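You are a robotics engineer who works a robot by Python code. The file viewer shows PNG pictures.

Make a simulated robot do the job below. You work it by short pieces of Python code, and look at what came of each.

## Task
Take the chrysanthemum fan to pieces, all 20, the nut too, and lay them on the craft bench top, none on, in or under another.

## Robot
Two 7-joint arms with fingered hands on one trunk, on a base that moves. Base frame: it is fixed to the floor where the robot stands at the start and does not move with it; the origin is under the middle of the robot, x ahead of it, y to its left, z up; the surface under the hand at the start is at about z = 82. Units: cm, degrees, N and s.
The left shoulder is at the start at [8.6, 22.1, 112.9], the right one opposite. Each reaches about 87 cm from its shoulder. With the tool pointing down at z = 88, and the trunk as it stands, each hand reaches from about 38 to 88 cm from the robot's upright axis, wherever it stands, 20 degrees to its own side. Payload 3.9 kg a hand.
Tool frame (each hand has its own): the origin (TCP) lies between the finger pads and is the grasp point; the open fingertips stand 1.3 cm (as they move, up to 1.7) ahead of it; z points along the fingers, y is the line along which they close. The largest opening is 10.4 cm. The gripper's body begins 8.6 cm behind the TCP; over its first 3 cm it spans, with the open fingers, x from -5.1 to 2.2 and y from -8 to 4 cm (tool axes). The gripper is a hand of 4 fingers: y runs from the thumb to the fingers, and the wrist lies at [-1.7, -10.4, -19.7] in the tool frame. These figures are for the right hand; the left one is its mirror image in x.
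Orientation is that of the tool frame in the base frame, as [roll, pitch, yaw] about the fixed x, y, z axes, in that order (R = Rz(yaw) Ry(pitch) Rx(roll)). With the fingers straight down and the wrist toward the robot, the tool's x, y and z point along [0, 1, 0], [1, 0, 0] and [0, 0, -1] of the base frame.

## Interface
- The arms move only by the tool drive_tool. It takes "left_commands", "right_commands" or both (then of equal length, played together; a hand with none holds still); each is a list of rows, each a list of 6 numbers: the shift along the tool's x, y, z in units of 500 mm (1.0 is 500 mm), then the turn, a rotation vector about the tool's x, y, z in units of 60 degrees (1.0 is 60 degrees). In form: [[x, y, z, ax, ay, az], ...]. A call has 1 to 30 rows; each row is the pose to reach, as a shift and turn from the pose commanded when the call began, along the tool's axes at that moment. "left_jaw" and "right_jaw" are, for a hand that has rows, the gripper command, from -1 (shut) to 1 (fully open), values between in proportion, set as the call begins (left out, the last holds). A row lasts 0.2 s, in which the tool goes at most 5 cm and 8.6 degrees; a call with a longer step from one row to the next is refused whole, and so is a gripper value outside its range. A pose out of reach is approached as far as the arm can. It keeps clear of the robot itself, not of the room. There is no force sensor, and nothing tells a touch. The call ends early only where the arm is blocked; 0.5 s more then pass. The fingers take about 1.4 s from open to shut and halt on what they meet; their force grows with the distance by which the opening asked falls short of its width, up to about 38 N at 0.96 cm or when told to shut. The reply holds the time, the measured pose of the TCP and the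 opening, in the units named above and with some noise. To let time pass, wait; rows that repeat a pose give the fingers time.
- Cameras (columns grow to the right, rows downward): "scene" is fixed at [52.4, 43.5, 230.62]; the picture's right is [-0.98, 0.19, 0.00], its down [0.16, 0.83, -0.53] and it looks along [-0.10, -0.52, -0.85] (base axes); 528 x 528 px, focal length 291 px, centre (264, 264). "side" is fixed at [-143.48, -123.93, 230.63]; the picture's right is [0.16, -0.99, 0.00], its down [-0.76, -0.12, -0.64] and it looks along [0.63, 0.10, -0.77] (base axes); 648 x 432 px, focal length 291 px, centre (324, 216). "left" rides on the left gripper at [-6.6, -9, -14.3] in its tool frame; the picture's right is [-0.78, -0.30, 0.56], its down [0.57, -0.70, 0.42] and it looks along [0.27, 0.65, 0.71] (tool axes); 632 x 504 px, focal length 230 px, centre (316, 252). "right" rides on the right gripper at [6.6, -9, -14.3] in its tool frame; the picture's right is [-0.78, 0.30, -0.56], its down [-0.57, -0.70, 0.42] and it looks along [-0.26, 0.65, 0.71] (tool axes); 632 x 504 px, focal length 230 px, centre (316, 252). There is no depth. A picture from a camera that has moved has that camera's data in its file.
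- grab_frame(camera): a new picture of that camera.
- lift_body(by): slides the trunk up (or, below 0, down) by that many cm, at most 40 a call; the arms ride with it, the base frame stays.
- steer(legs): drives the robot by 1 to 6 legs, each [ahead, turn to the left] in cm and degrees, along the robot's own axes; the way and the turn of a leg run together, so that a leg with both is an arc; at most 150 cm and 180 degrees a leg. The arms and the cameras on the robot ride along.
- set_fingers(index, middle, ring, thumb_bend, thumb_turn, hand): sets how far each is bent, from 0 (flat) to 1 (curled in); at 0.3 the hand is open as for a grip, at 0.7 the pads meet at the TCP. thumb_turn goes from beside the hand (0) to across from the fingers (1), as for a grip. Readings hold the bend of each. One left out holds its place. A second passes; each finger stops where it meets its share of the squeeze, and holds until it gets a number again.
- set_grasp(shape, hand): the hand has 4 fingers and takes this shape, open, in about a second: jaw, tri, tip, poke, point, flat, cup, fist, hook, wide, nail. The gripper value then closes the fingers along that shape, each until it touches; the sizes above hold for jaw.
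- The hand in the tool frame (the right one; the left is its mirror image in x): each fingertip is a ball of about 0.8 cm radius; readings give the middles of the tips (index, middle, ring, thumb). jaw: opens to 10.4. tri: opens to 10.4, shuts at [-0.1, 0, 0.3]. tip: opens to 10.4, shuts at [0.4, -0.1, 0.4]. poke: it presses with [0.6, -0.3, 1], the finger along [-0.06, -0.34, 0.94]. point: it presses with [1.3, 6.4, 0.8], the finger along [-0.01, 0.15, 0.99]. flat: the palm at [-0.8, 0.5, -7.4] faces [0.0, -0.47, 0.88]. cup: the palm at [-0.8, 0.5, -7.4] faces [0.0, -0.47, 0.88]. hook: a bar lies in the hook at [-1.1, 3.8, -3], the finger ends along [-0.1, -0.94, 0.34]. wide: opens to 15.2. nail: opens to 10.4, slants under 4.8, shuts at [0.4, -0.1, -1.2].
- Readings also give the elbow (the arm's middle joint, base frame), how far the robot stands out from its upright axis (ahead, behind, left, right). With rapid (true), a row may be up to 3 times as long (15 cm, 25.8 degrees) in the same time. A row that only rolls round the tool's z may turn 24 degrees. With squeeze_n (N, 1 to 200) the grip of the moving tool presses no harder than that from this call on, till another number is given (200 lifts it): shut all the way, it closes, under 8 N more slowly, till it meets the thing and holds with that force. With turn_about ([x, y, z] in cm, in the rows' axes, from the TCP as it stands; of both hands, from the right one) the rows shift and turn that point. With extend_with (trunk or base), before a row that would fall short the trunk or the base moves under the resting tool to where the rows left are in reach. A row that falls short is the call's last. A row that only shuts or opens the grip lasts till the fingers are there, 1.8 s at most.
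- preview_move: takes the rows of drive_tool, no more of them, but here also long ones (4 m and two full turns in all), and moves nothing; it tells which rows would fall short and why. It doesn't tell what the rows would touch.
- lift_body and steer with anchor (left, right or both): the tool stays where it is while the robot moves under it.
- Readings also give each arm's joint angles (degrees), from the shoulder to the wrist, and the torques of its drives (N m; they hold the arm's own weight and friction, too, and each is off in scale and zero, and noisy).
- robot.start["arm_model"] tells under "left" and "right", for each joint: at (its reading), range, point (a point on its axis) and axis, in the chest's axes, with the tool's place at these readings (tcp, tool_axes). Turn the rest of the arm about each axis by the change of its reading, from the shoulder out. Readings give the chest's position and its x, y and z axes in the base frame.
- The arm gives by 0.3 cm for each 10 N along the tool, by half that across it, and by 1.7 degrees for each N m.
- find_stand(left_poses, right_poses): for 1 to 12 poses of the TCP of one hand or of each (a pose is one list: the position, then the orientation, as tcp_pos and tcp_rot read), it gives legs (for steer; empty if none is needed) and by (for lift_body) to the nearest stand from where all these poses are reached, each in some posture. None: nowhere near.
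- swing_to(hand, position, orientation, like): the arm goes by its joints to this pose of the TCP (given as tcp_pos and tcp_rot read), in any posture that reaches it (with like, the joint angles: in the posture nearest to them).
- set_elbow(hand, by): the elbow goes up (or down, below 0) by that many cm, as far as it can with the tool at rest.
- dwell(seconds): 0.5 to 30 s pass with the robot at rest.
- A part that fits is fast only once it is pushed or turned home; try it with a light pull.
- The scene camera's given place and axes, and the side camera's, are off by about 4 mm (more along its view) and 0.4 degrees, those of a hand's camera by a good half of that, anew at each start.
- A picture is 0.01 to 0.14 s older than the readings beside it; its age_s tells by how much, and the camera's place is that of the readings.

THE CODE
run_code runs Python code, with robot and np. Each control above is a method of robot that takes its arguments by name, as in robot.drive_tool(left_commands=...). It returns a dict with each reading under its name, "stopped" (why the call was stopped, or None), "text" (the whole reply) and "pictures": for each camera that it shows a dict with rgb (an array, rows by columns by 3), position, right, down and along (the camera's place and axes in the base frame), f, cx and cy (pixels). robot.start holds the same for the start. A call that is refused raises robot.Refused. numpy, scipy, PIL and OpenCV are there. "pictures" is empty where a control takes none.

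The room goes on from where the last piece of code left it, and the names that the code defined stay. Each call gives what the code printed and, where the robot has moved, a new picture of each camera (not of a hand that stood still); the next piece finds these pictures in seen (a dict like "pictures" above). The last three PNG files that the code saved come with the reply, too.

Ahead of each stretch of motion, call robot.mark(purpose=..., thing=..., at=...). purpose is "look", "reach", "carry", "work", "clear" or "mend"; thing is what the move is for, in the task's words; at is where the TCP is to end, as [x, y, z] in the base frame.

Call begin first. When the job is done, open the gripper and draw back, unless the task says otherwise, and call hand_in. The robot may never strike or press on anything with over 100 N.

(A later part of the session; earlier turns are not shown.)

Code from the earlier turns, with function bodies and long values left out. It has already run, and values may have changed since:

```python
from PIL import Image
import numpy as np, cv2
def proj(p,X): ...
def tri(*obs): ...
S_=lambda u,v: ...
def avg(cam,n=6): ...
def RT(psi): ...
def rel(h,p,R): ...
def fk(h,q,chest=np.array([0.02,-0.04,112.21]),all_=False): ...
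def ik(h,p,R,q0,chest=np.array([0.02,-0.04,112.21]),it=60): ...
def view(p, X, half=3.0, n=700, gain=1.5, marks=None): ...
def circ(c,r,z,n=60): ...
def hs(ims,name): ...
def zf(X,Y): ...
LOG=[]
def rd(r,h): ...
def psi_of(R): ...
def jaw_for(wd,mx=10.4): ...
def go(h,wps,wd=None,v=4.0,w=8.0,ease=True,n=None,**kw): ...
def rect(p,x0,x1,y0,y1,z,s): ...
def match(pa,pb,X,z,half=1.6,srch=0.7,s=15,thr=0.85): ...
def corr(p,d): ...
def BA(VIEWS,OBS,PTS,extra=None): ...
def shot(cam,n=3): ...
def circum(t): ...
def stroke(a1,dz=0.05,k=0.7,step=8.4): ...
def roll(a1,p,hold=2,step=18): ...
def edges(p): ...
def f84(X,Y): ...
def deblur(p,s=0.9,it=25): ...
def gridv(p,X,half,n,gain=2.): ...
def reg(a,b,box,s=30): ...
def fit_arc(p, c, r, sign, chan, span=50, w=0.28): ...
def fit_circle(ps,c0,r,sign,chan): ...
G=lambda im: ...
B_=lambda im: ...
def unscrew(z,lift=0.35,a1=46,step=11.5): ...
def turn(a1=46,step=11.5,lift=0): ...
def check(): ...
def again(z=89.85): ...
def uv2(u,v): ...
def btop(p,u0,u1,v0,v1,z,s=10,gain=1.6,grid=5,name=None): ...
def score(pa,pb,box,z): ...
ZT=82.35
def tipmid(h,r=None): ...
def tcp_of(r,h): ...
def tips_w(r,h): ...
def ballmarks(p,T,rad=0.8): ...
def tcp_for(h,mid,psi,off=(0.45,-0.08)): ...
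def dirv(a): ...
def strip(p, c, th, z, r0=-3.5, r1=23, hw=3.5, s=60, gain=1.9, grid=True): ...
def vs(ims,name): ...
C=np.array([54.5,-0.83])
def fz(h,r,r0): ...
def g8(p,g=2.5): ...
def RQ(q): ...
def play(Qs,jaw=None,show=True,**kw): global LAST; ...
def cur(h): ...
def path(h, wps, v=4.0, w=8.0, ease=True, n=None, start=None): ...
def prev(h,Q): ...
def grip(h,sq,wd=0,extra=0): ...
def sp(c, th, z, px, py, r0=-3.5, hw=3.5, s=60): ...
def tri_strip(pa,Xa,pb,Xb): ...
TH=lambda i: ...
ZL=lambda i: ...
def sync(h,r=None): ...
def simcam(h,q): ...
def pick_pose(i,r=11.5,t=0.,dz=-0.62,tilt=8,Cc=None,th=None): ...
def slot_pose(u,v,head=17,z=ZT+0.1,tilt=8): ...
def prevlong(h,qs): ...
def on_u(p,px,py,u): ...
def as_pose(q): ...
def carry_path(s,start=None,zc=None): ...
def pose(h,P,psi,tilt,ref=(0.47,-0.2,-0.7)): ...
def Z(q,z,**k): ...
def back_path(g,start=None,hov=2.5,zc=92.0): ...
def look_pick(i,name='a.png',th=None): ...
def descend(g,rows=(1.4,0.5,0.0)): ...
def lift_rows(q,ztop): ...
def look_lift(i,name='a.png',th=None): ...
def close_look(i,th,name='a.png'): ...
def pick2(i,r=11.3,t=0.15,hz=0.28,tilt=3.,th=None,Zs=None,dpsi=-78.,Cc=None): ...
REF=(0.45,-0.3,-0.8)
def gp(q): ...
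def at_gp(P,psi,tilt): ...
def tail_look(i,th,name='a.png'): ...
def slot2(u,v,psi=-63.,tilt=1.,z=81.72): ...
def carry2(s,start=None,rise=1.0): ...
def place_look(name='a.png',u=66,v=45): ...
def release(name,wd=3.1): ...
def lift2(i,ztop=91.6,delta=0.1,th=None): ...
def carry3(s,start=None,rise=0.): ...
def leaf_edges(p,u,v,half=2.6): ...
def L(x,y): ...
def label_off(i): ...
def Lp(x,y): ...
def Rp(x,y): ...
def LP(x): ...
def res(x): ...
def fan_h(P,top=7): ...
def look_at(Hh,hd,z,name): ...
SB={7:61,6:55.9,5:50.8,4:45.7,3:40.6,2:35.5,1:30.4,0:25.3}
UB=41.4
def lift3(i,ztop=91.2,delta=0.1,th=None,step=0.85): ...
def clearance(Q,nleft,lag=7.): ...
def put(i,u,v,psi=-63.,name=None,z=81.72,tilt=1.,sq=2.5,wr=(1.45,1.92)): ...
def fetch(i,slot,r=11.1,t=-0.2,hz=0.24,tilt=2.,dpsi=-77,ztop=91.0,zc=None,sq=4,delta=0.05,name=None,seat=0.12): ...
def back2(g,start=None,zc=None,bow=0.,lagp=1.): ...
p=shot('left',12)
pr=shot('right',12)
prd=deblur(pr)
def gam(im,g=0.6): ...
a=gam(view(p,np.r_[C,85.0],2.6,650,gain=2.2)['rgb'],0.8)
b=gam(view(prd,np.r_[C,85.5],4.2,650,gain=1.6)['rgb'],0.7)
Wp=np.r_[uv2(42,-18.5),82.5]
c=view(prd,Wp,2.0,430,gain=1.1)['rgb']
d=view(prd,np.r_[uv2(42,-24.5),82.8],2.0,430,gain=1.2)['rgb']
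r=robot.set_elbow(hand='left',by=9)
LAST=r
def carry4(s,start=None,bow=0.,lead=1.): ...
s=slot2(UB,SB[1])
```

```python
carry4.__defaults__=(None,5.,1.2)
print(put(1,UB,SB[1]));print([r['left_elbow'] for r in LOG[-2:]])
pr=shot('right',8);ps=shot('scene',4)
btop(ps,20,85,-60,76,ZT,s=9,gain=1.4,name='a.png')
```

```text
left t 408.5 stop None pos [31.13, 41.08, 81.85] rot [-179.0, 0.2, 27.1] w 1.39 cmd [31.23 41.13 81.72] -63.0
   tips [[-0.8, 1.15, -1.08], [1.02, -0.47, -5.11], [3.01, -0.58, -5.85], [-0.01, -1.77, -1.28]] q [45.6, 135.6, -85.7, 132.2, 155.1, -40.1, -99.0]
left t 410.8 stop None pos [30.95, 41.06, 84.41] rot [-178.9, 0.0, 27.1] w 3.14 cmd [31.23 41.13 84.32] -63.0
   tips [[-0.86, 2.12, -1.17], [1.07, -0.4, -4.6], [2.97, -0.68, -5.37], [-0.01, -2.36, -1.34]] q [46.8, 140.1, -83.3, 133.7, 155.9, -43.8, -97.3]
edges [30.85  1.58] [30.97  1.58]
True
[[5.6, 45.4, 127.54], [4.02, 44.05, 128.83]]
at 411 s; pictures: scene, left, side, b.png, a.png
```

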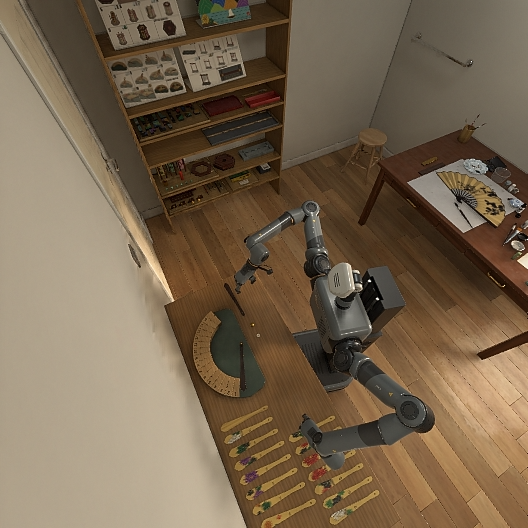

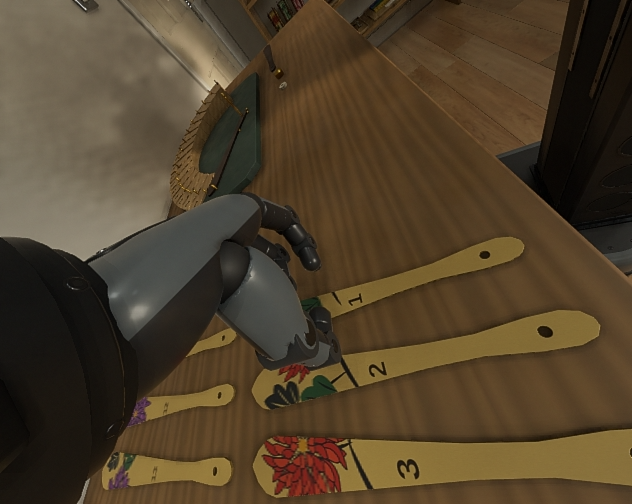

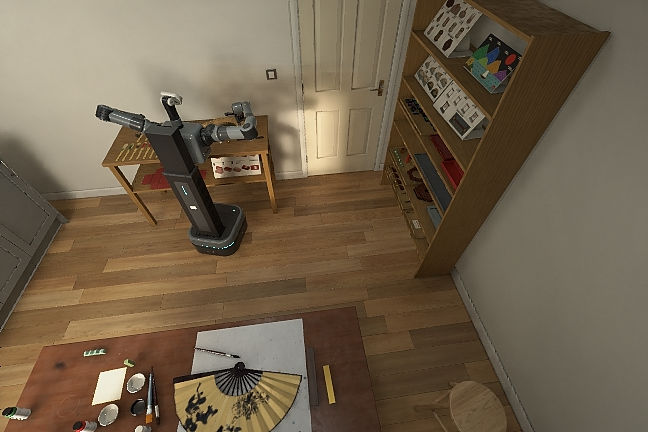

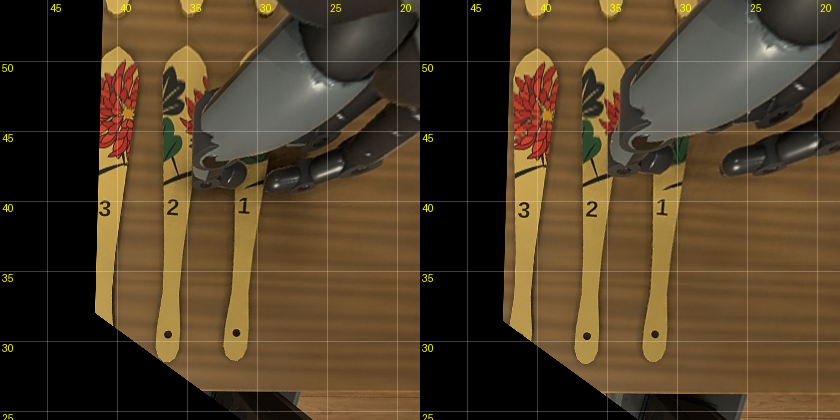

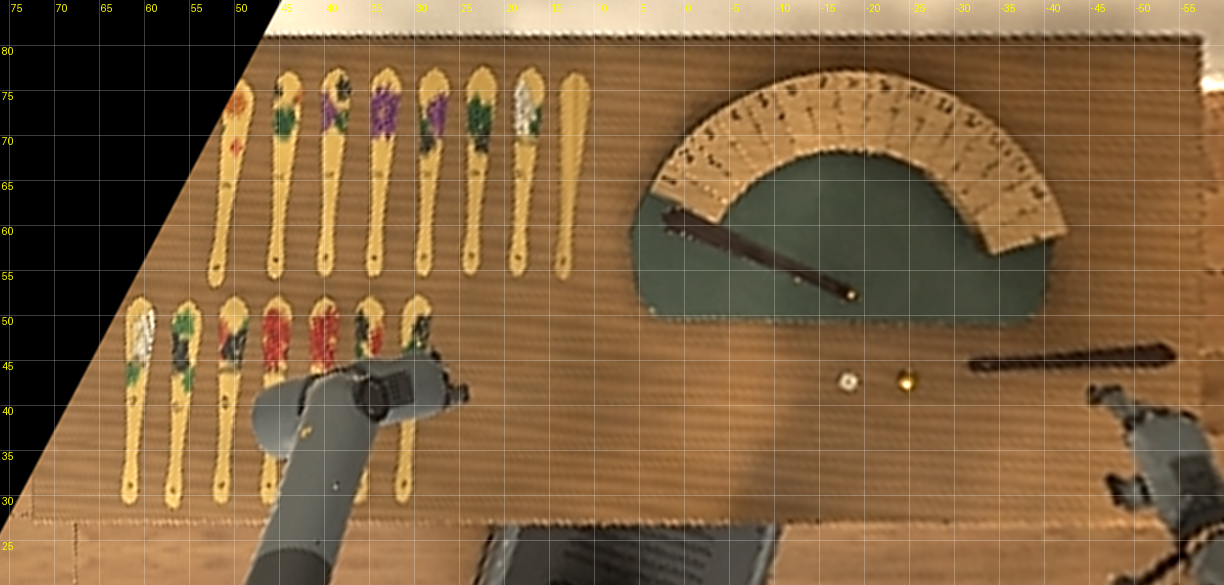

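```python
thg=84.2
def guard_pose(r=8.3,t=-0.3,z=None,tilt=1.):
    q=at_gp(np.r_[C+r*dirv(thg)+t*dirv(thg+90),0],thg-77,tilt);q[2]=z or 81.46+(83.55-ZT);return q
g=guard_pose();print(g.round(2))
for bow in(2,4,7):
    Q=back2(g,zc=g[2]+4.5,bow=bow);print(bow,len(Q),prev('left',Q).split('\n')[0][:120])
Q=back2(g,zc=g[2]+4.5,bow=4)
for (u,v,psi) in[(38.8,25,-63),(39,22,-63),(40,22,-50),(41,20,-35),(42,17,-17),(43,15,0),(45,14,15),(40,24,-70),(40,20,-75)]:
    s=slot2(u,v,psi);mid=(g+s)/2+np.r_[4*dirv(45),3,0,0];mid[2]=86
    tx=prevlong('left',list(Q[::1])+[Z(g,86),mid,Z(s,85),s]);h=psi+77-17
    print(u,v,psi,'tip',(np.array([u,v])+12.8*dirv(h)).round(1),'tail',(np.array([u,v])-10.1*dirv(h)).round(1),tx[:110])
```

```text
[55.86  7.88 82.66  7.2   1.  ]
2 17 left hand would fall short: row 6, 7, 8, 9, 10, 11, 12, 13, 14, 15, 16, 17 (row 6: joint 2, 4 at its end (1 is at the sh
4 17 left hand would fall short: row 6, 7, 8, 9, 10, 11, 12, 13, 14, 15, 16, 17 (row 6: joint 2, 4 at its end (1 is at the sh
7 17 every row is in reach
38.8 25 -63 tip [51.6 24.3] tail [28.7 25.5] left hand would fall short: row 6, 7, 8, 9, 10, 11, 12, 13, 14, 15, 16, 17, 18, 19, 20, 21 (row 6: joint 2, 4 
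39 22 -63 tip [51.8 21.3] tail [28.9 22.5] left hand would fall short: row 6, 7, 8, 9, 10, 11, 12, 13, 14, 15, 16, 17, 18, 19, 20, 21 (row 6: joint 2, 4 
40 22 -50 tip [52.6 24.2] tail [30.1 20.2] left hand would fall short: row 6, 7, 8, 9, 10, 11, 12, 13, 14, 15, 16, 17, 18, 19, 20, 21 (row 6: joint 2, 4 
41 20 -35 tip [52.6 25.4] tail [31.8 15.7] left hand would fall short: row 6, 7, 8, 9, 10, 11, 12, 13, 14, 15, 16, 17, 18, 19, 20, 21 (row 6: joint 2, 4 
42 17 -17 tip [51.4 25.7] tail [34.6 10.1] left hand would fall short: row 6, 7, 8, 9, 10, 11, 12, 13, 14, 15, 16, 17, 18, 19, 20, 21 (row 6: joint 2, 4 
43 15 0 tip [49.4 26.1] tail [38.   6.3] left hand would fall short: row 6, 7, 8, 9, 10, 11, 12, 13, 14, 15, 16, 17, 18, 19, 20, 21 (row 6: joint 2, 4 
45 14 15 tip [48.3 26.4] tail [42.4  4.2] left hand would fall short: row 6, 7, 8, 9, 10, 11, 12, 13, 14, 15, 16, 17, 18, 19, 20, 21 (row 6: joint 2, 4 
40 24 -70 tip [52.6 21.8] tail [30.1 25.8] left hand would fall short: row 6, 7, 8, 9, 10, 11, 12, 13, 14, 15, 16, 17, 18, 19 (row 6: joint 2, 4 at its e
40 20 -75 tip [52.4 16.7] tail [30.2 22.6] left hand would fall short: row 6, 7, 8, 9, 10, 11, 12, 13, 14, 15, 16, 17, 18, 19, 20 (row 6: joint 2, 4 at i
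at 411 s; pictures: scene, side
```

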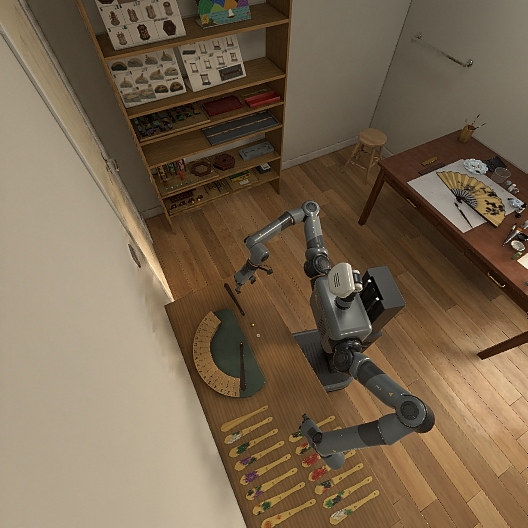

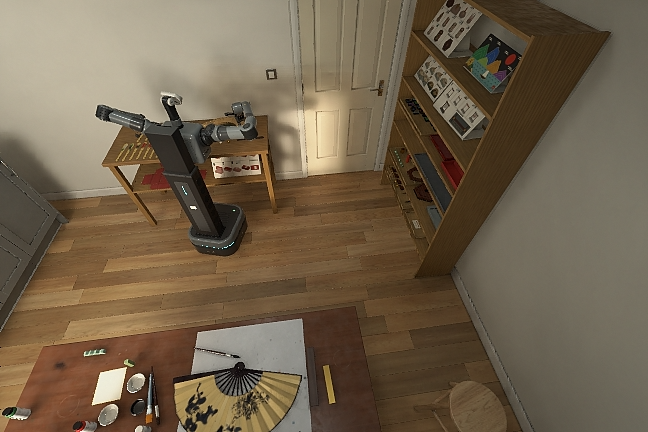

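```python
print(LAST['trunk travel left (down, up)'],LAST['right_joint angles'],LAST['right_elbow'])
Q=back2(g,zc=g[2]+4.5,bow=8)
for (u,v,psi) in[(38.8,25,-63),(39,22,-63),(40,22,-50),(41,20,-35),(42,17,-17),(45,14,15),(40,24,-70),(40,20,-75)]:
    s=slot2(u,v,psi);h=psi+77-17
    mids=[g+(s-g)*f+np.r_[7*np.sin(np.pi*f)*dirv(40),0,0,0] for f in(.25,.5,.75)]
    tx=prevlong('left',list(Q)+[Z(g,86)]+[Z(m,86) for m in mids]+[Z(s,85),s])
    print(u,v,psi,len(Q),tx[:130])
def at_gpR(P,psi,tilt): return pose('right',P,psi,tilt,REF)
gr=at_gpR(np.r_[C+8.3*dirv(thg)-0.3*dirv(thg+90),0],thg-103,1.);gr[2]=82.66;print(gr.round(1))
qr=cur('right')
for (u,v,psi) in[(37,-42,4),(37,-38,4),(37,-34,4),(38,-30,4)]:
    s=at_gpR(np.r_[uv2(u,v),0],psi,1.);s[2]=81.7
    tx=prevlong('right',[Z((qr+gr)/2+[4,0,0,0,0],95),Z(gr,92),gr,Z(gr,87),Z((gr+s)/2,87),Z(s,85),s]);print(u,v,psi,tx[:150])
```

```text
[-57.0, 37.0] [112.6, 120.6, -108.4, 130.6, -81.3, 51.3, -171.6] [10.84, -49.75, 120.66]
38.8 25 -63 17 every row is in reach
39 22 -63 17 every row is in reach
40 22 -50 17 every row is in reach
41 20 -35 17 left hand would fall short: row 21, 22, 23 (row 21: joint 4 at its end (1 is at the shoulder); short by 8.1 cm and 10.0 degrees; a
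42 17 -17 17 left hand would fall short: row 21, 22, 23 (row 21: the arm would meet the robot's body; short by 2.4 cm and 2.0 degrees; another 
45 14 15 17 left hand would fall short: row 22, 23 (row 22: the arm would meet the robot's body; short by 6.9 cm and 2.0 degrees; the last pos
40 24 -70 17 every row is in reach
40 20 -75 17 every row is in reach
[ 55.8   6.9  82.7 -18.8   1. ]
37 -42 4 every row is in reach
37 -38 4 every row is in reach
37 -34 4 every row is in reach
38 -30 4 every row is in reach
at 411 s; pictures: scene, side
```

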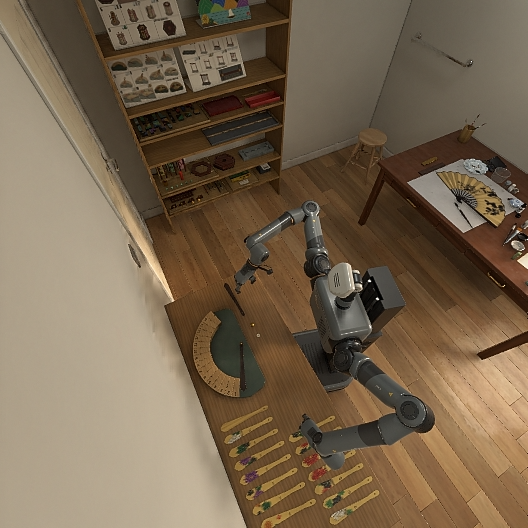

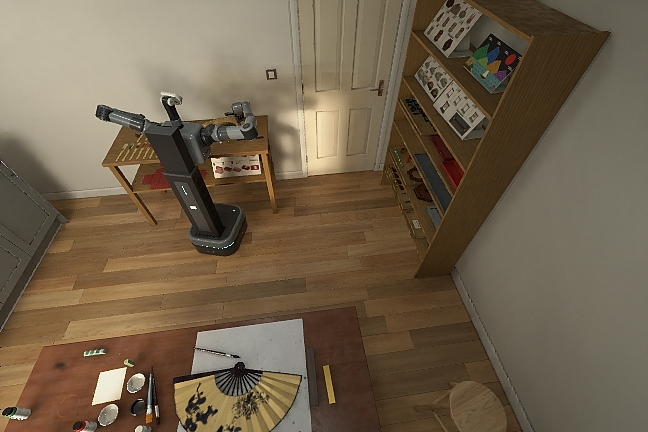

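```python
g=guard_pose(r=8.3,t=-0.37,z=82.62,tilt=0.5);Q=back2(g,zc=g[2]+4.6,bow=8);tx=prev('left',Q);assert 'every row' in tx,tx
print(Q.round(1))
robot.mark(purpose='reach',thing='bottom guard',at=[float(x) for x in g[:3]])
r=play({'left':Q});print(r['left_elbow'])
def guard_look(name,z=84.0):
    p=shot('left',5);pr=shot('right',6);T=tips_w(LAST,'left');X=T[[0,3]].mean(0)-[0,0,0.6];prd=deblur(pr)
    a=gam(view(p,X,3.0,450,gain=2.0)['rgb'],0.8);c=gam(view(prd,X,4.0,450,gain=1.5)['rgb'],0.7);b=gam(view(prd,np.r_[C+7*dirv(thg),85.5],12.0,450,gain=1.5)['rgb'],0.7)
    vs([Image.fromarray(np.hstack([a,c,b])),Image.fromarray(gam(strip(p,C,thg,z,s=50,gain=2.2,hw=3),0.8))],name);return p,pr
_=guard_look('a.png')
r=grip('left',5,wd=0,extra=1)
_=guard_look('b.png')
```

```text
[[ 33.4  40.4  84.6 -61.2   1. ]
 [ 37.4  38.9  85.1 -57.2   1. ]
 [ 41.   37.   85.6 -52.7   0.9]
 [ 44.2  34.9  86.  -47.8   0.9]
 [ 46.8  32.6  86.4 -42.4   0.9]
 [ 49.3  29.8  86.7 -36.2   0.8]
 [ 51.5  26.7  87.  -29.5   0.8]
 [ 53.1  23.5  87.2 -22.7   0.7]
 [ 54.   20.4  87.2 -15.8   0.7]
 [ 54.7  16.9  87.   -7.4   0.6]
 [ 55.3  13.5  86.7   0.6   0.5]
 [ 55.6  10.8  86.3   6.1   0.5]
 [ 55.8   9.1  85.8   7.2   0.5]
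 [ 55.9   8.   84.7   7.2   0.5]
 [ 55.9   7.9  83.7   7.2   0.5]
 [ 55.9   7.9  82.9   7.2   0.5]
 [ 55.9   7.9  82.6   7.2   0.5]]
left t 414.3 stop None pos [55.94, 7.88, 82.9] rot [-179.6, 0.2, 97.0] w 3.14 cmd [55.94  7.87 82.62] 7.2
   tips [[-0.86, 2.12, -1.17], [1.07, -0.4, -4.6], [2.97, -0.68, -5.37], [-0.01, -2.36, -1.34]] q [41.9, 49.4, -62.3, 126.8, 22.7, -90.2, 84.9]
[31.64, 40.09, 98.48]
left t 415.2 stop None pos [55.96, 7.84, 82.81] rot [-179.6, 0.3, 97.0] w 1.77 cmd [55.94  7.87 82.62] 7.2
   tips [[-0.82, 1.32, -1.2], [1.07, -0.4, -4.6], [2.97, -0.68, -5.37], [-0.05, -1.8, -1.27]] q [41.9, 49.4, -62.3, 127.0, 22.7, -90.3, 85.0]
at 415 s; pictures: scene, left, side, a.png, b.png
```

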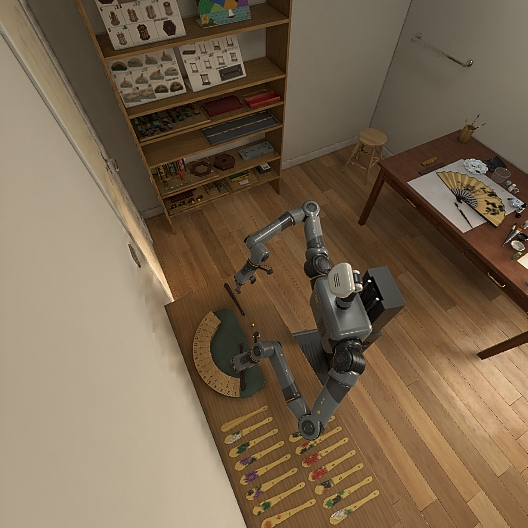

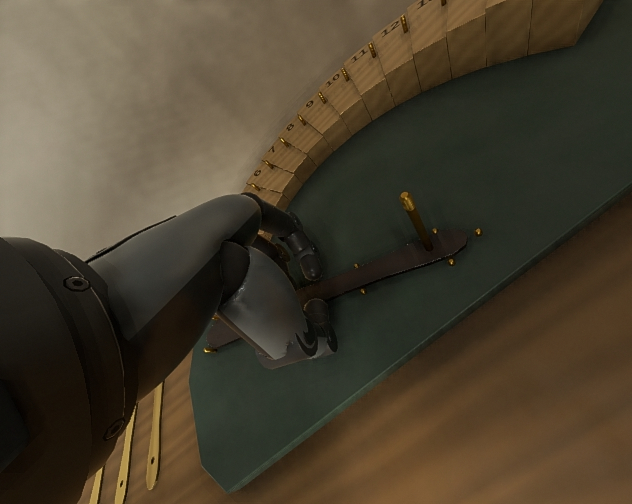

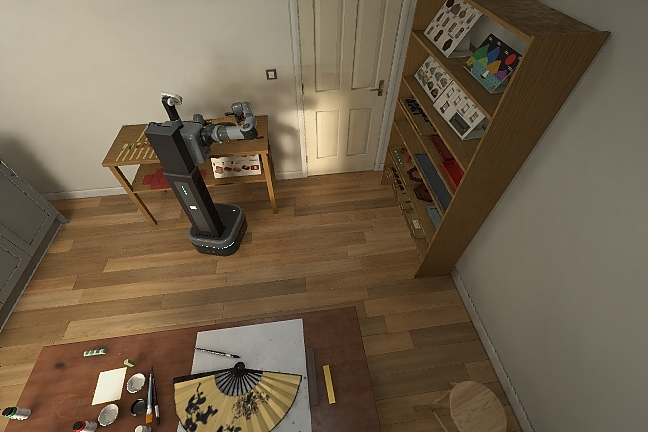

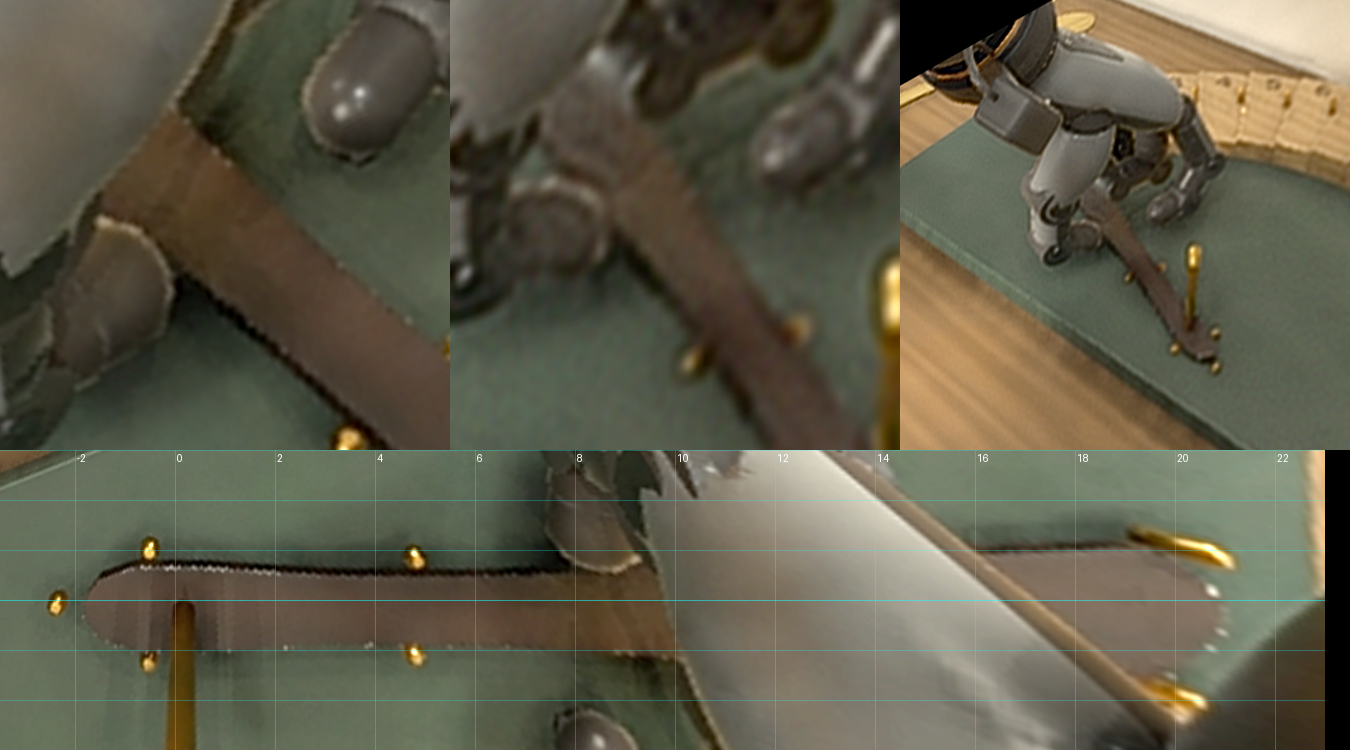

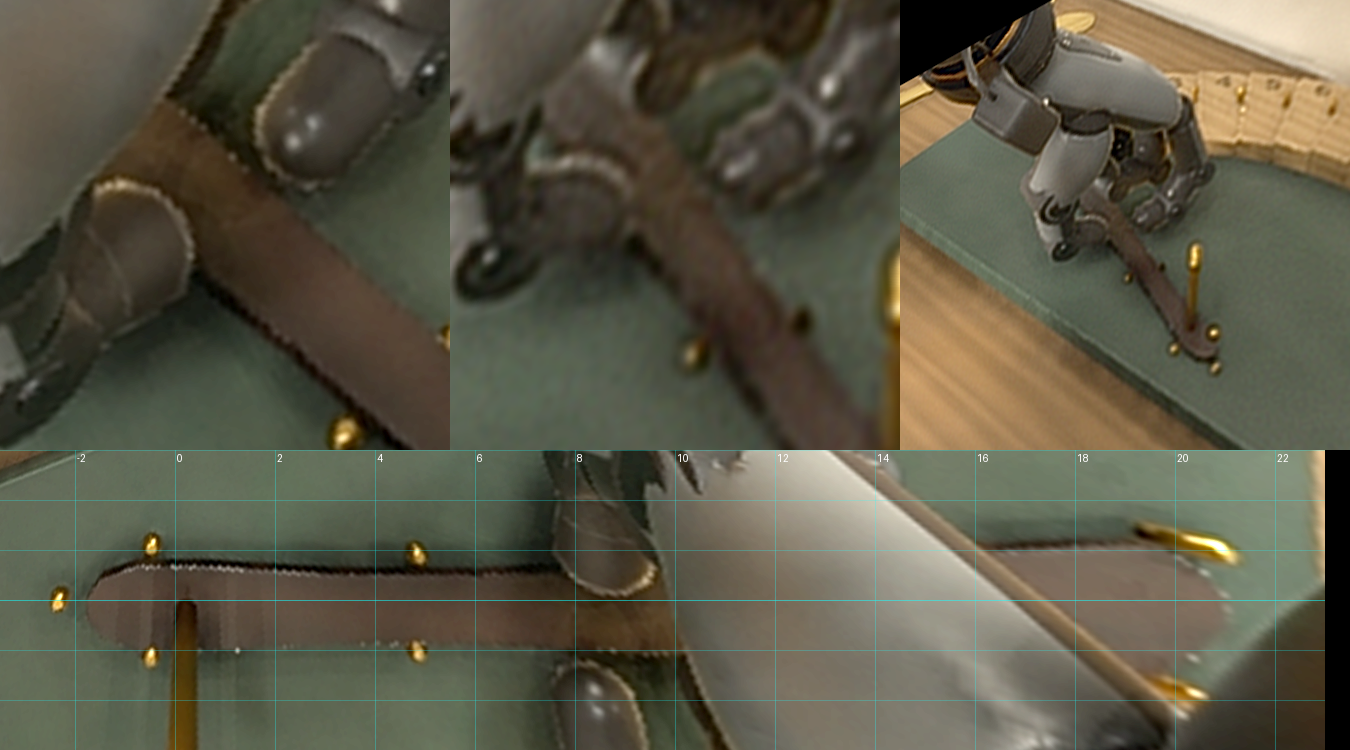

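```python
q=cur('left')
r=play({'left':np.array([q]*4)})
_=guard_look('a.png')
if 0.8<r['left_gripper_width']<1.45:
    robot.mark(purpose='carry',thing='bottom guard',at=[float(x) for x in slot2(38.8,24.8)[:3]])
    r=play({'left':np.array([Z(q,q[2]+d) for d in(0.15,0.4,0.75,1.15)])},squeeze_n=4)
    _=guard_look('b.png',84.8)
```

```text
left t 416.4 stop None pos [55.95, 7.83, 82.8] rot [-179.6, 0.3, 97.0] w 1.25 cmd [55.94  7.87 82.62] 7.2
   tips [[-0.83, 1.09, -1.15], [1.09, -0.51, -5.24], [2.96, -0.57, -6.08], [0.03, -1.69, -1.42]] q [41.9, 49.4, -62.3, 127.0, 22.7, -90.3, 85.0]
left t 417.5 stop None pos [55.95, 7.8, 83.59] rot [-179.4, 0.0, 96.8] w 0.9 cmd [55.94  7.87 83.77] 7.2
   tips [[-0.8, 1.0, -1.16], [1.14, -0.29, -5.44], [2.96, -0.48, -6.12], [0.02, -1.78, -1.34]] q [42.4, 49.5, -61.2, 127.6, 24.1, -91.4, 84.4]
at 418 s; pictures: scene, left, side, a.png, b.png
```

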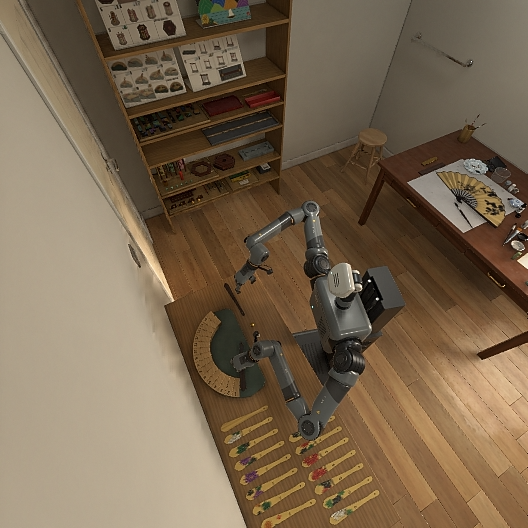

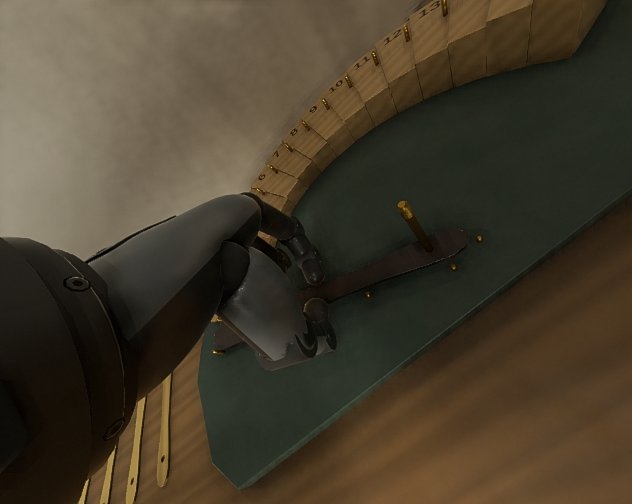

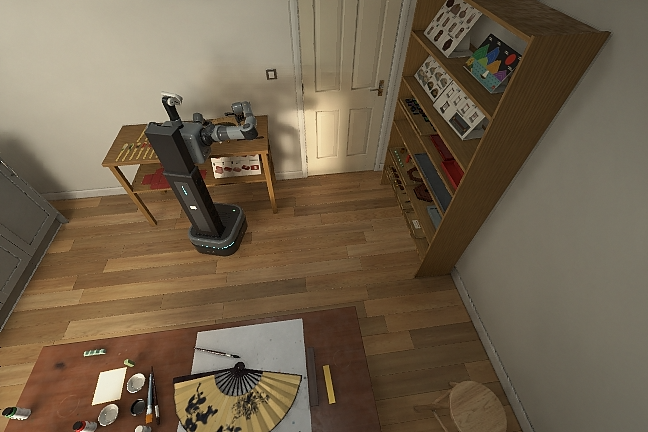

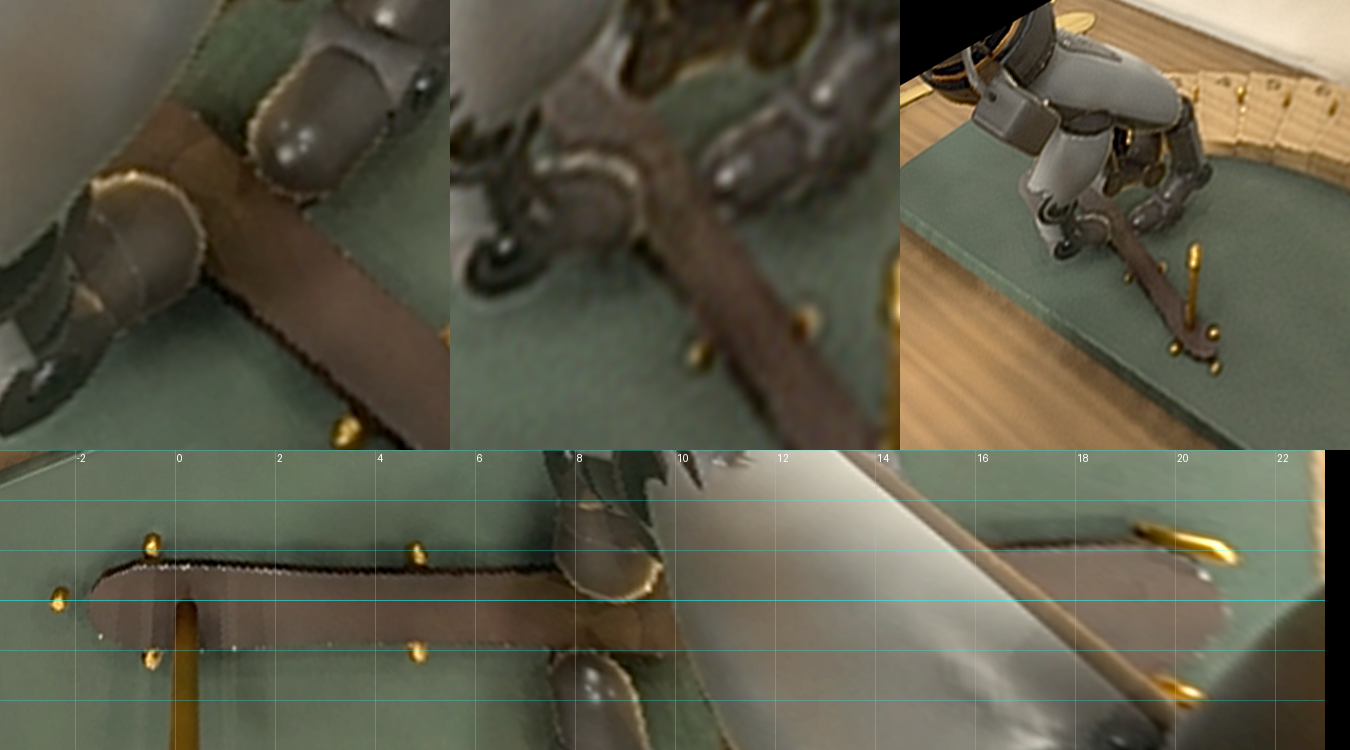

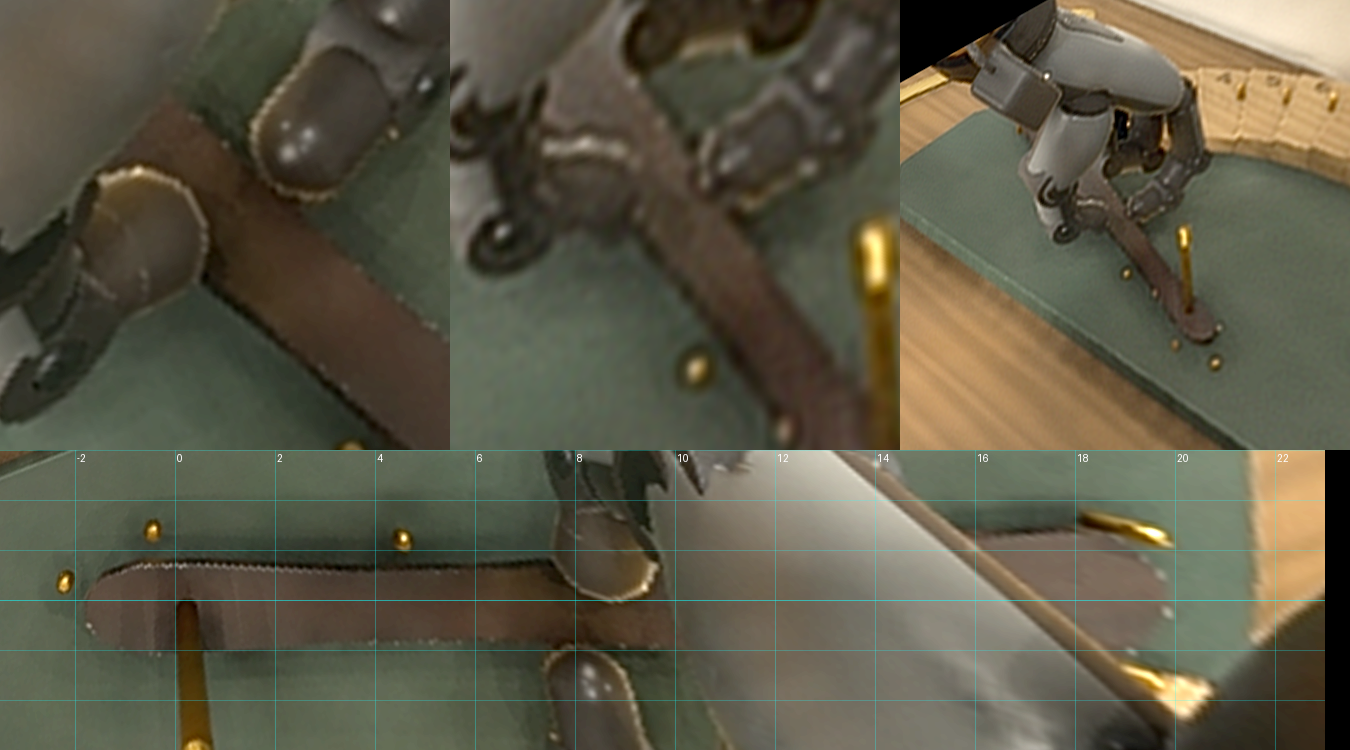

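```python
g2=guard_pose(r=9.9,t=-0.37,z=82.62,tilt=0.5);q=cur('left')
robot.mark(purpose='mend',thing='bottom guard',at=[float(x) for x in g2[:3]])
r=play({'left':np.array([Z(q,83.3),Z(q,82.9)])})
r=play({'left':np.array([Z(q,82.95),Z(q,83.05),Z((q+g2)/2,83.3),Z(g2,83.15),g2])},{'left':jaw_for(2.9)})
r=play({'left':np.array([g2]*7)},{'left':-1.},squeeze_n=5)
_=guard_look('a.png')
if 1.0<r['left_gripper_width']<1.65:
    robot.mark(purpose='carry',thing='bottom guard',at=[float(x) for x in slot2(40.3,24.8)[:3]])
    r=play({'left':np.array([Z(g2,g2[2]+d) for d in(0.15,0.4,0.8,1.3)])},squeeze_n=4)
    _=guard_look('b.png',85.0)
```

```text
left t 418.2 stop None pos [55.84, 7.84, 83.06] rot [-179.5, 0.0, 96.9] w 0.93 cmd [55.94  7.87 82.9 ] 7.2
   tips [[-0.8, 1.0, -1.16], [1.14, -0.29, -5.44], [2.96, -0.48, -6.12], [0.01, -1.69, -1.24]] q [42.5, 49.8, -62.7, 127.1, 23.4, -90.4, 85.3]
left t 420.5 stop None pos [56.13, 9.55, 82.87] rot [-179.6, 0.2, 97.0] w 2.94 cmd [56.1   9.47 82.62] 7.2
   tips [[-0.87, 2.11, -1.35], [1.18, -0.42, -4.6], [2.99, -0.74, -5.38], [-0.08, -2.33, -1.34]] q [40.7, 52.6, -61.3, 128.0, 23.4, -88.1, 84.2]
left t 422.4 stop None pos [55.95, 9.43, 82.93] rot [-179.5, 0.1, 96.8] w 1.55 cmd [56.1   9.47 82.62] 7.2
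   tips [[-0.74, 1.19, -1.29], [1.13, -0.28, -5.24], [3.01, -0.67, -6.08], [-0.14, -1.82, -1.4]] q [40.7, 52.6, -61.3, 128.1, 23.5, -88.2, 84.2]
left t 423.5 stop None pos [56.02, 9.36, 84.0] rot [-179.2, 0.0, 96.9] w 1.26 cmd [56.1   9.47 83.92] 7.2
   tips [[-0.85, 1.15, -1.14], [1.05, -0.33, -5.43], [3.03, -0.5, -6.16], [-0.07, -1.81, -1.29]] q [41.4, 52.7, -60.2, 128.9, 25.0, -89.6, 83.7]
at 424 s; pictures: scene, left, side, a.png, b.png
```

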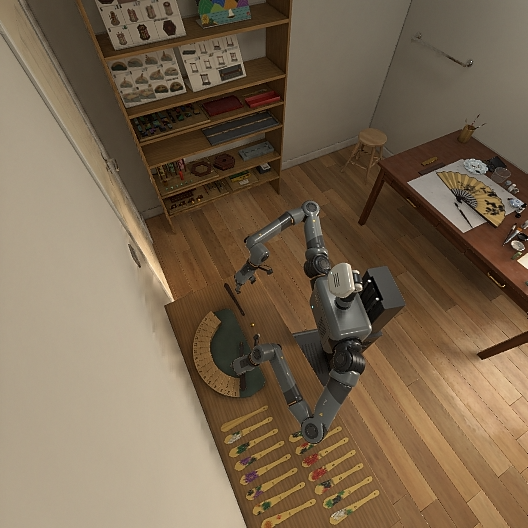

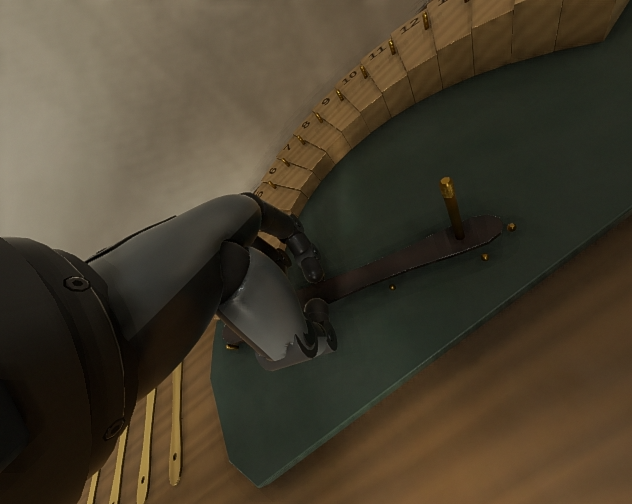

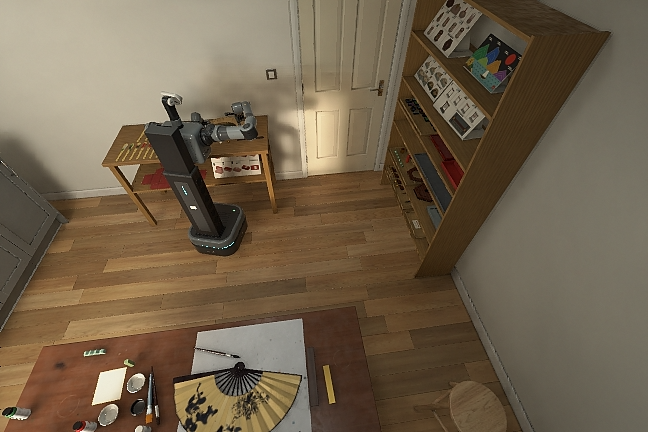

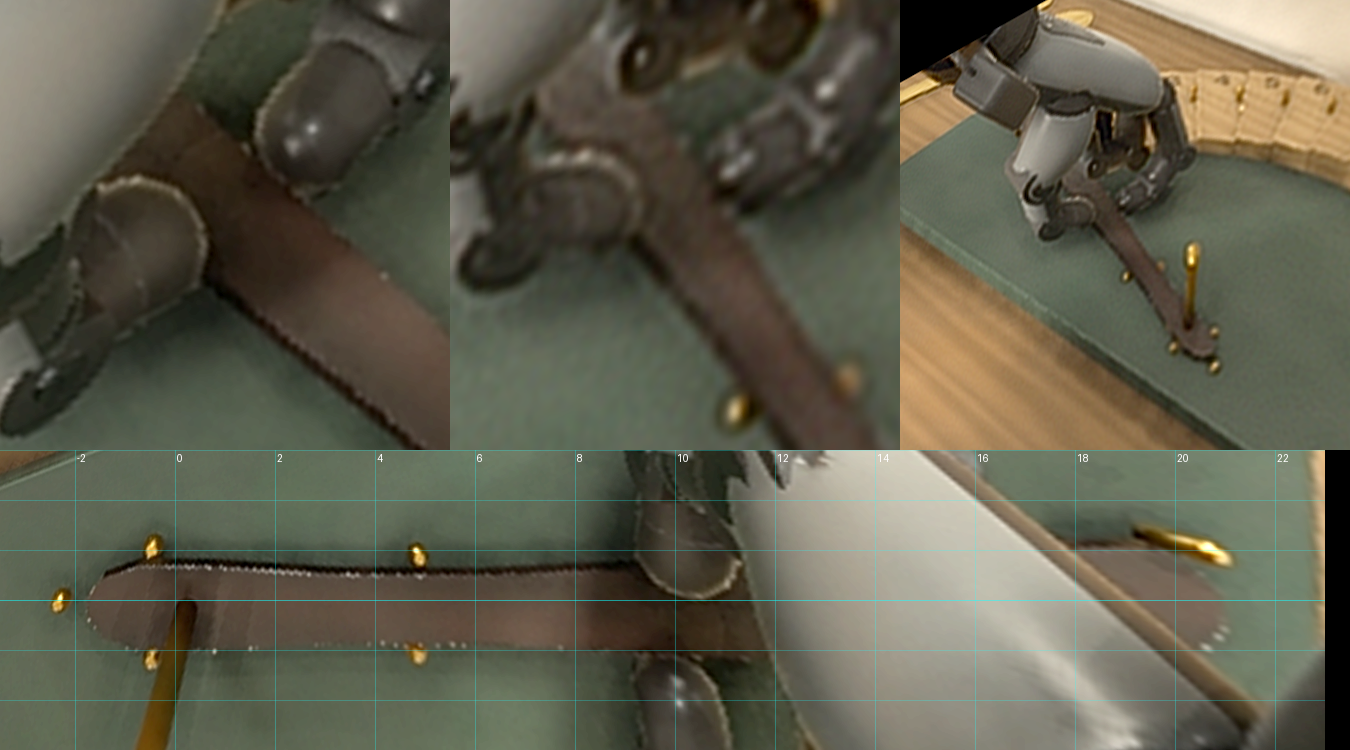

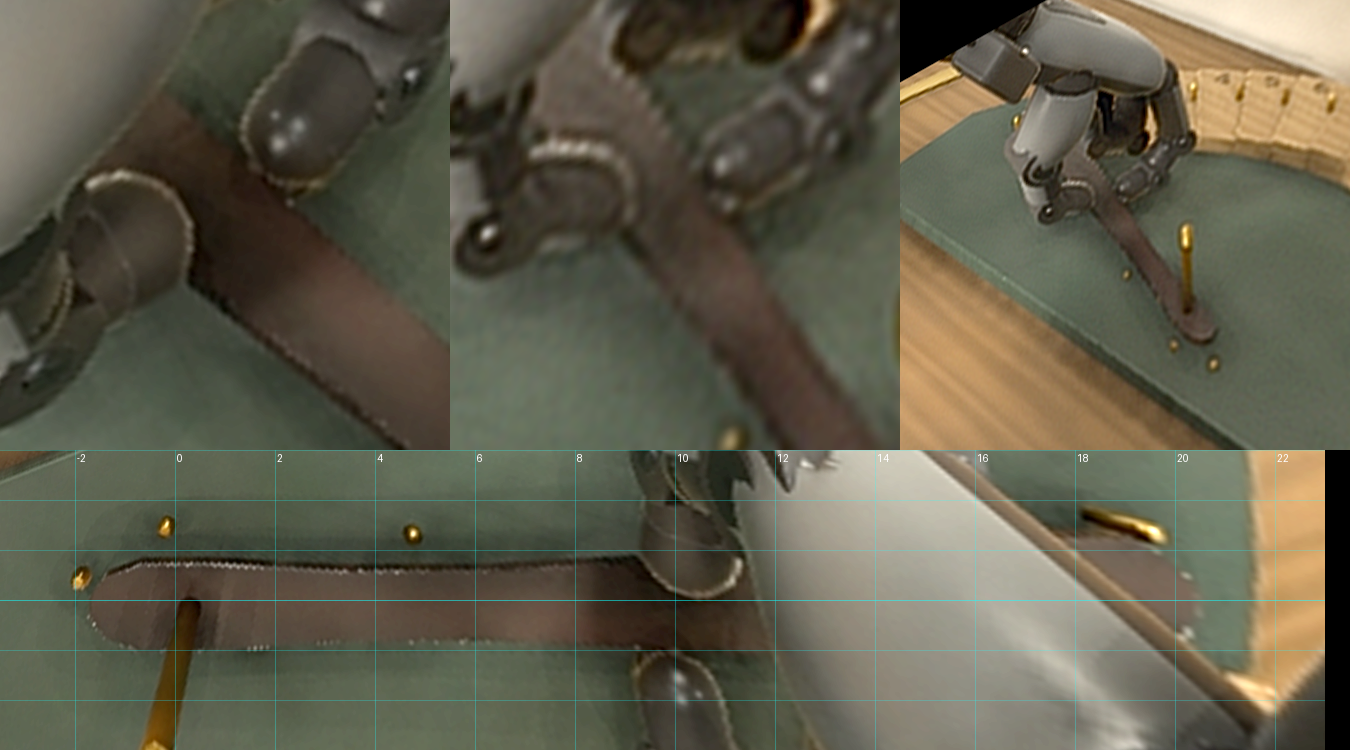

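```python
q=cur('left')
r=play({'left':np.array([Z(q,q[2]+d) for d in(0.6,1.5,2.4,3.3)])})
p,pr=guard_look('b.png',88.3)
s=slot2(40.3,24.6,tilt=0.5)
def carry5(s,bow):
    q=cur('left');d=s[:2]-q[:2];L=np.linalg.norm(d);n=np.array([d[1],-d[0]])/L
    def at(f,z,fp=None,v=4.2):
        fp=f if fp is None else fp;P=q[:2]+d*f+n*bow*np.sin(np.pi*f)
        return (P[0],P[1],z,q[3]+(s[3]-q[3])*fp,q[4]+(s[4]-q[4])*fp,v)
    return path('left',[at(.25,q[2]+.3),at(.5,q[2]),at(.75,86.3,.8),at(1-1.5/L,s[2]+2.8,1.0),at(1,s[2]+0.8,1,1.6),at(1,s[2],1,0.7)],w=7.0)
for bow in(5,7,9):
    Q=carry5(s,bow);print(bow,len(Q),prev('left',Q).split('\n')[0][:100])
```

```text
left t 424.8 stop None pos [56.13, 9.32, 87.26] rot [-179.2, 0.0, 96.9] w 1.26 cmd [56.1   9.47 87.22] 7.2
   tips [[-0.85, 1.15, -1.14], [1.05, -0.33, -5.43], [3.03, -0.5, -6.16], [-0.07, -1.81, -1.29]] q [43.6, 53.0, -56.5, 131.0, 29.5, -93.4, 82.6]
5 15 left hand would fall short: row 9, 10, 11, 12, 13, 14, 15 (row 9: joint 4, 6 at its end (1 is at the
7 14 every row is in reach
9 15 every row is in reach
at 425 s; pictures: scene, left, side, b.png
```

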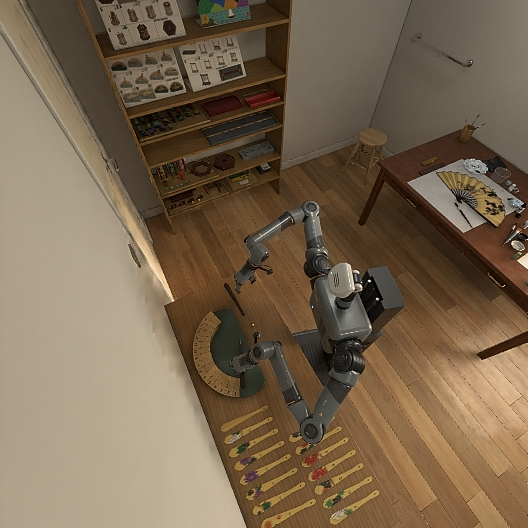

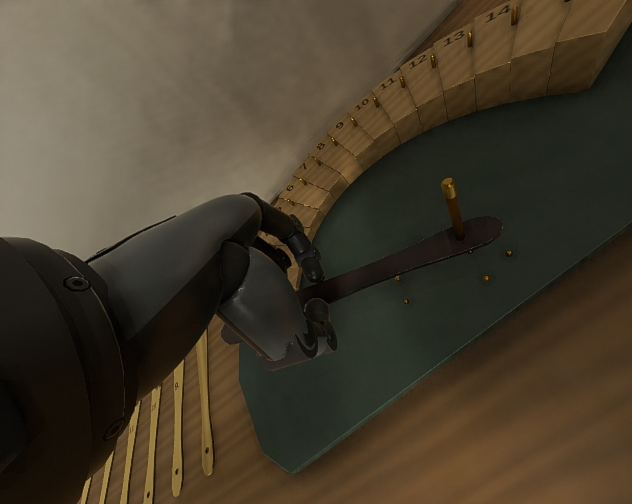

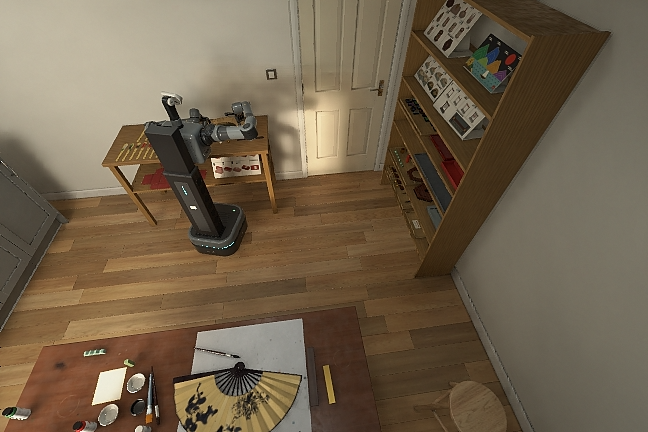

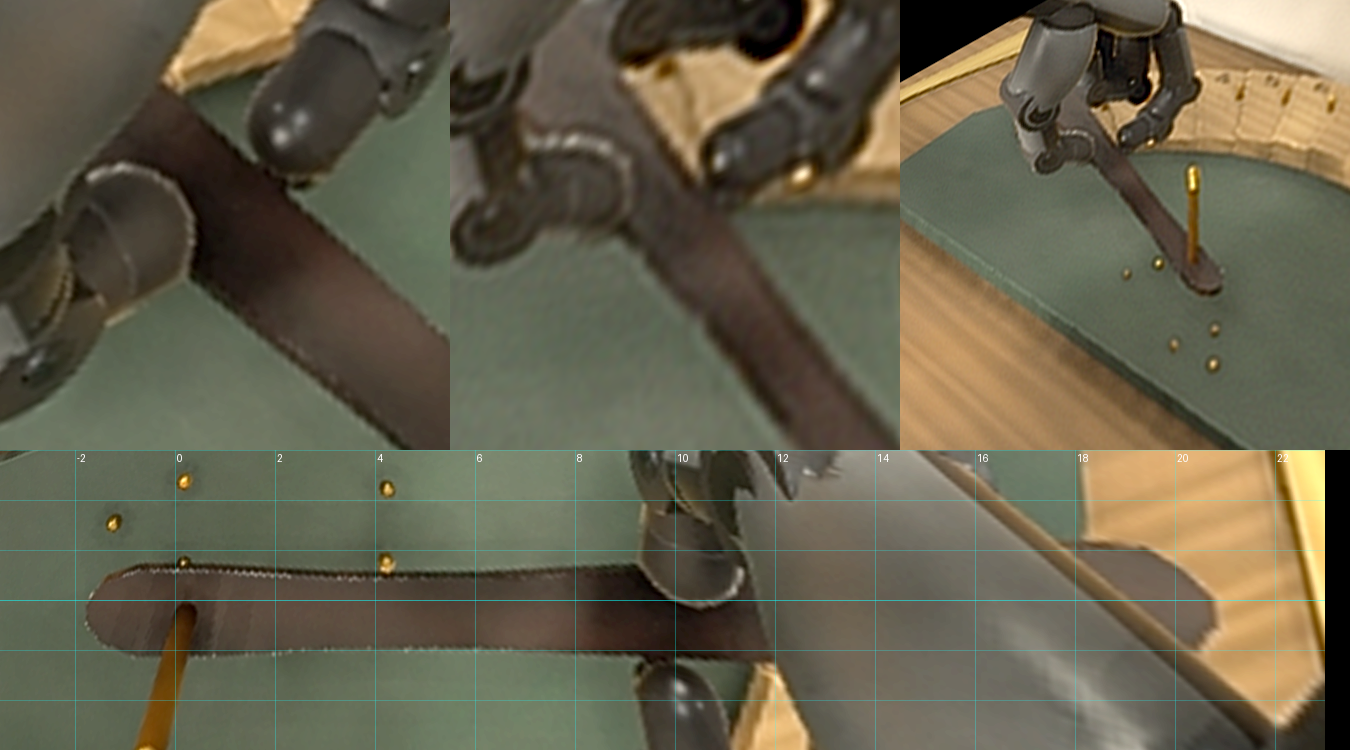

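```python
Q=carry5(s,8);tx=prev('left',Q);assert 'every row' in tx,tx
robot.mark(purpose='carry',thing='bottom guard',at=[float(x) for x in s[:3]])
r=play({'left':Q});print(r['left_elbow'])
p=shot('left',3);a=np.array(btop(p,25,57,12,42,ZT+0.4,s=18,gain=1.4))
if r['left_gripper_width']>0.8 and not r['stopped']:
    r=release('bottom guard',wd=3.0)
p=shot('left',3);b=np.array(btop(p,25,57,12,42,ZT+0.4,s=18,gain=1.4));hs([a,b],'a.png')
```

```text
left t 427.9 stop None pos [31.69, 35.14, 81.77] rot [-179.5, 0.0, 26.9] w 1.16 cmd [31.88 35.25 81.72] -63.0
   tips [[-0.85, 1.15, -1.14], [1.05, -0.33, -5.43], [3.03, -0.5, -6.16], [-0.06, -1.72, -1.25]] q [47.0, 136.1, -84.1, 142.9, 148.0, -32.2, -87.9]
[5.31, 45.41, 128.21]
left t 430.4 stop None pos [31.99, 35.16, 84.4] rot [-179.4, 0.1, 26.9] w 3.0 cmd [31.88 35.25 84.32] -63.0
   tips [[-0.92, 2.22, -1.07], [1.02, -0.34, -4.56], [3.02, -0.67, -5.36], [-0.15, -2.4, -1.3]] q [46.1, 140.7, -78.4, 144.1, 152.4, -36.0, -87.7]
at 430 s; pictures: scene, left, side, a.png
```

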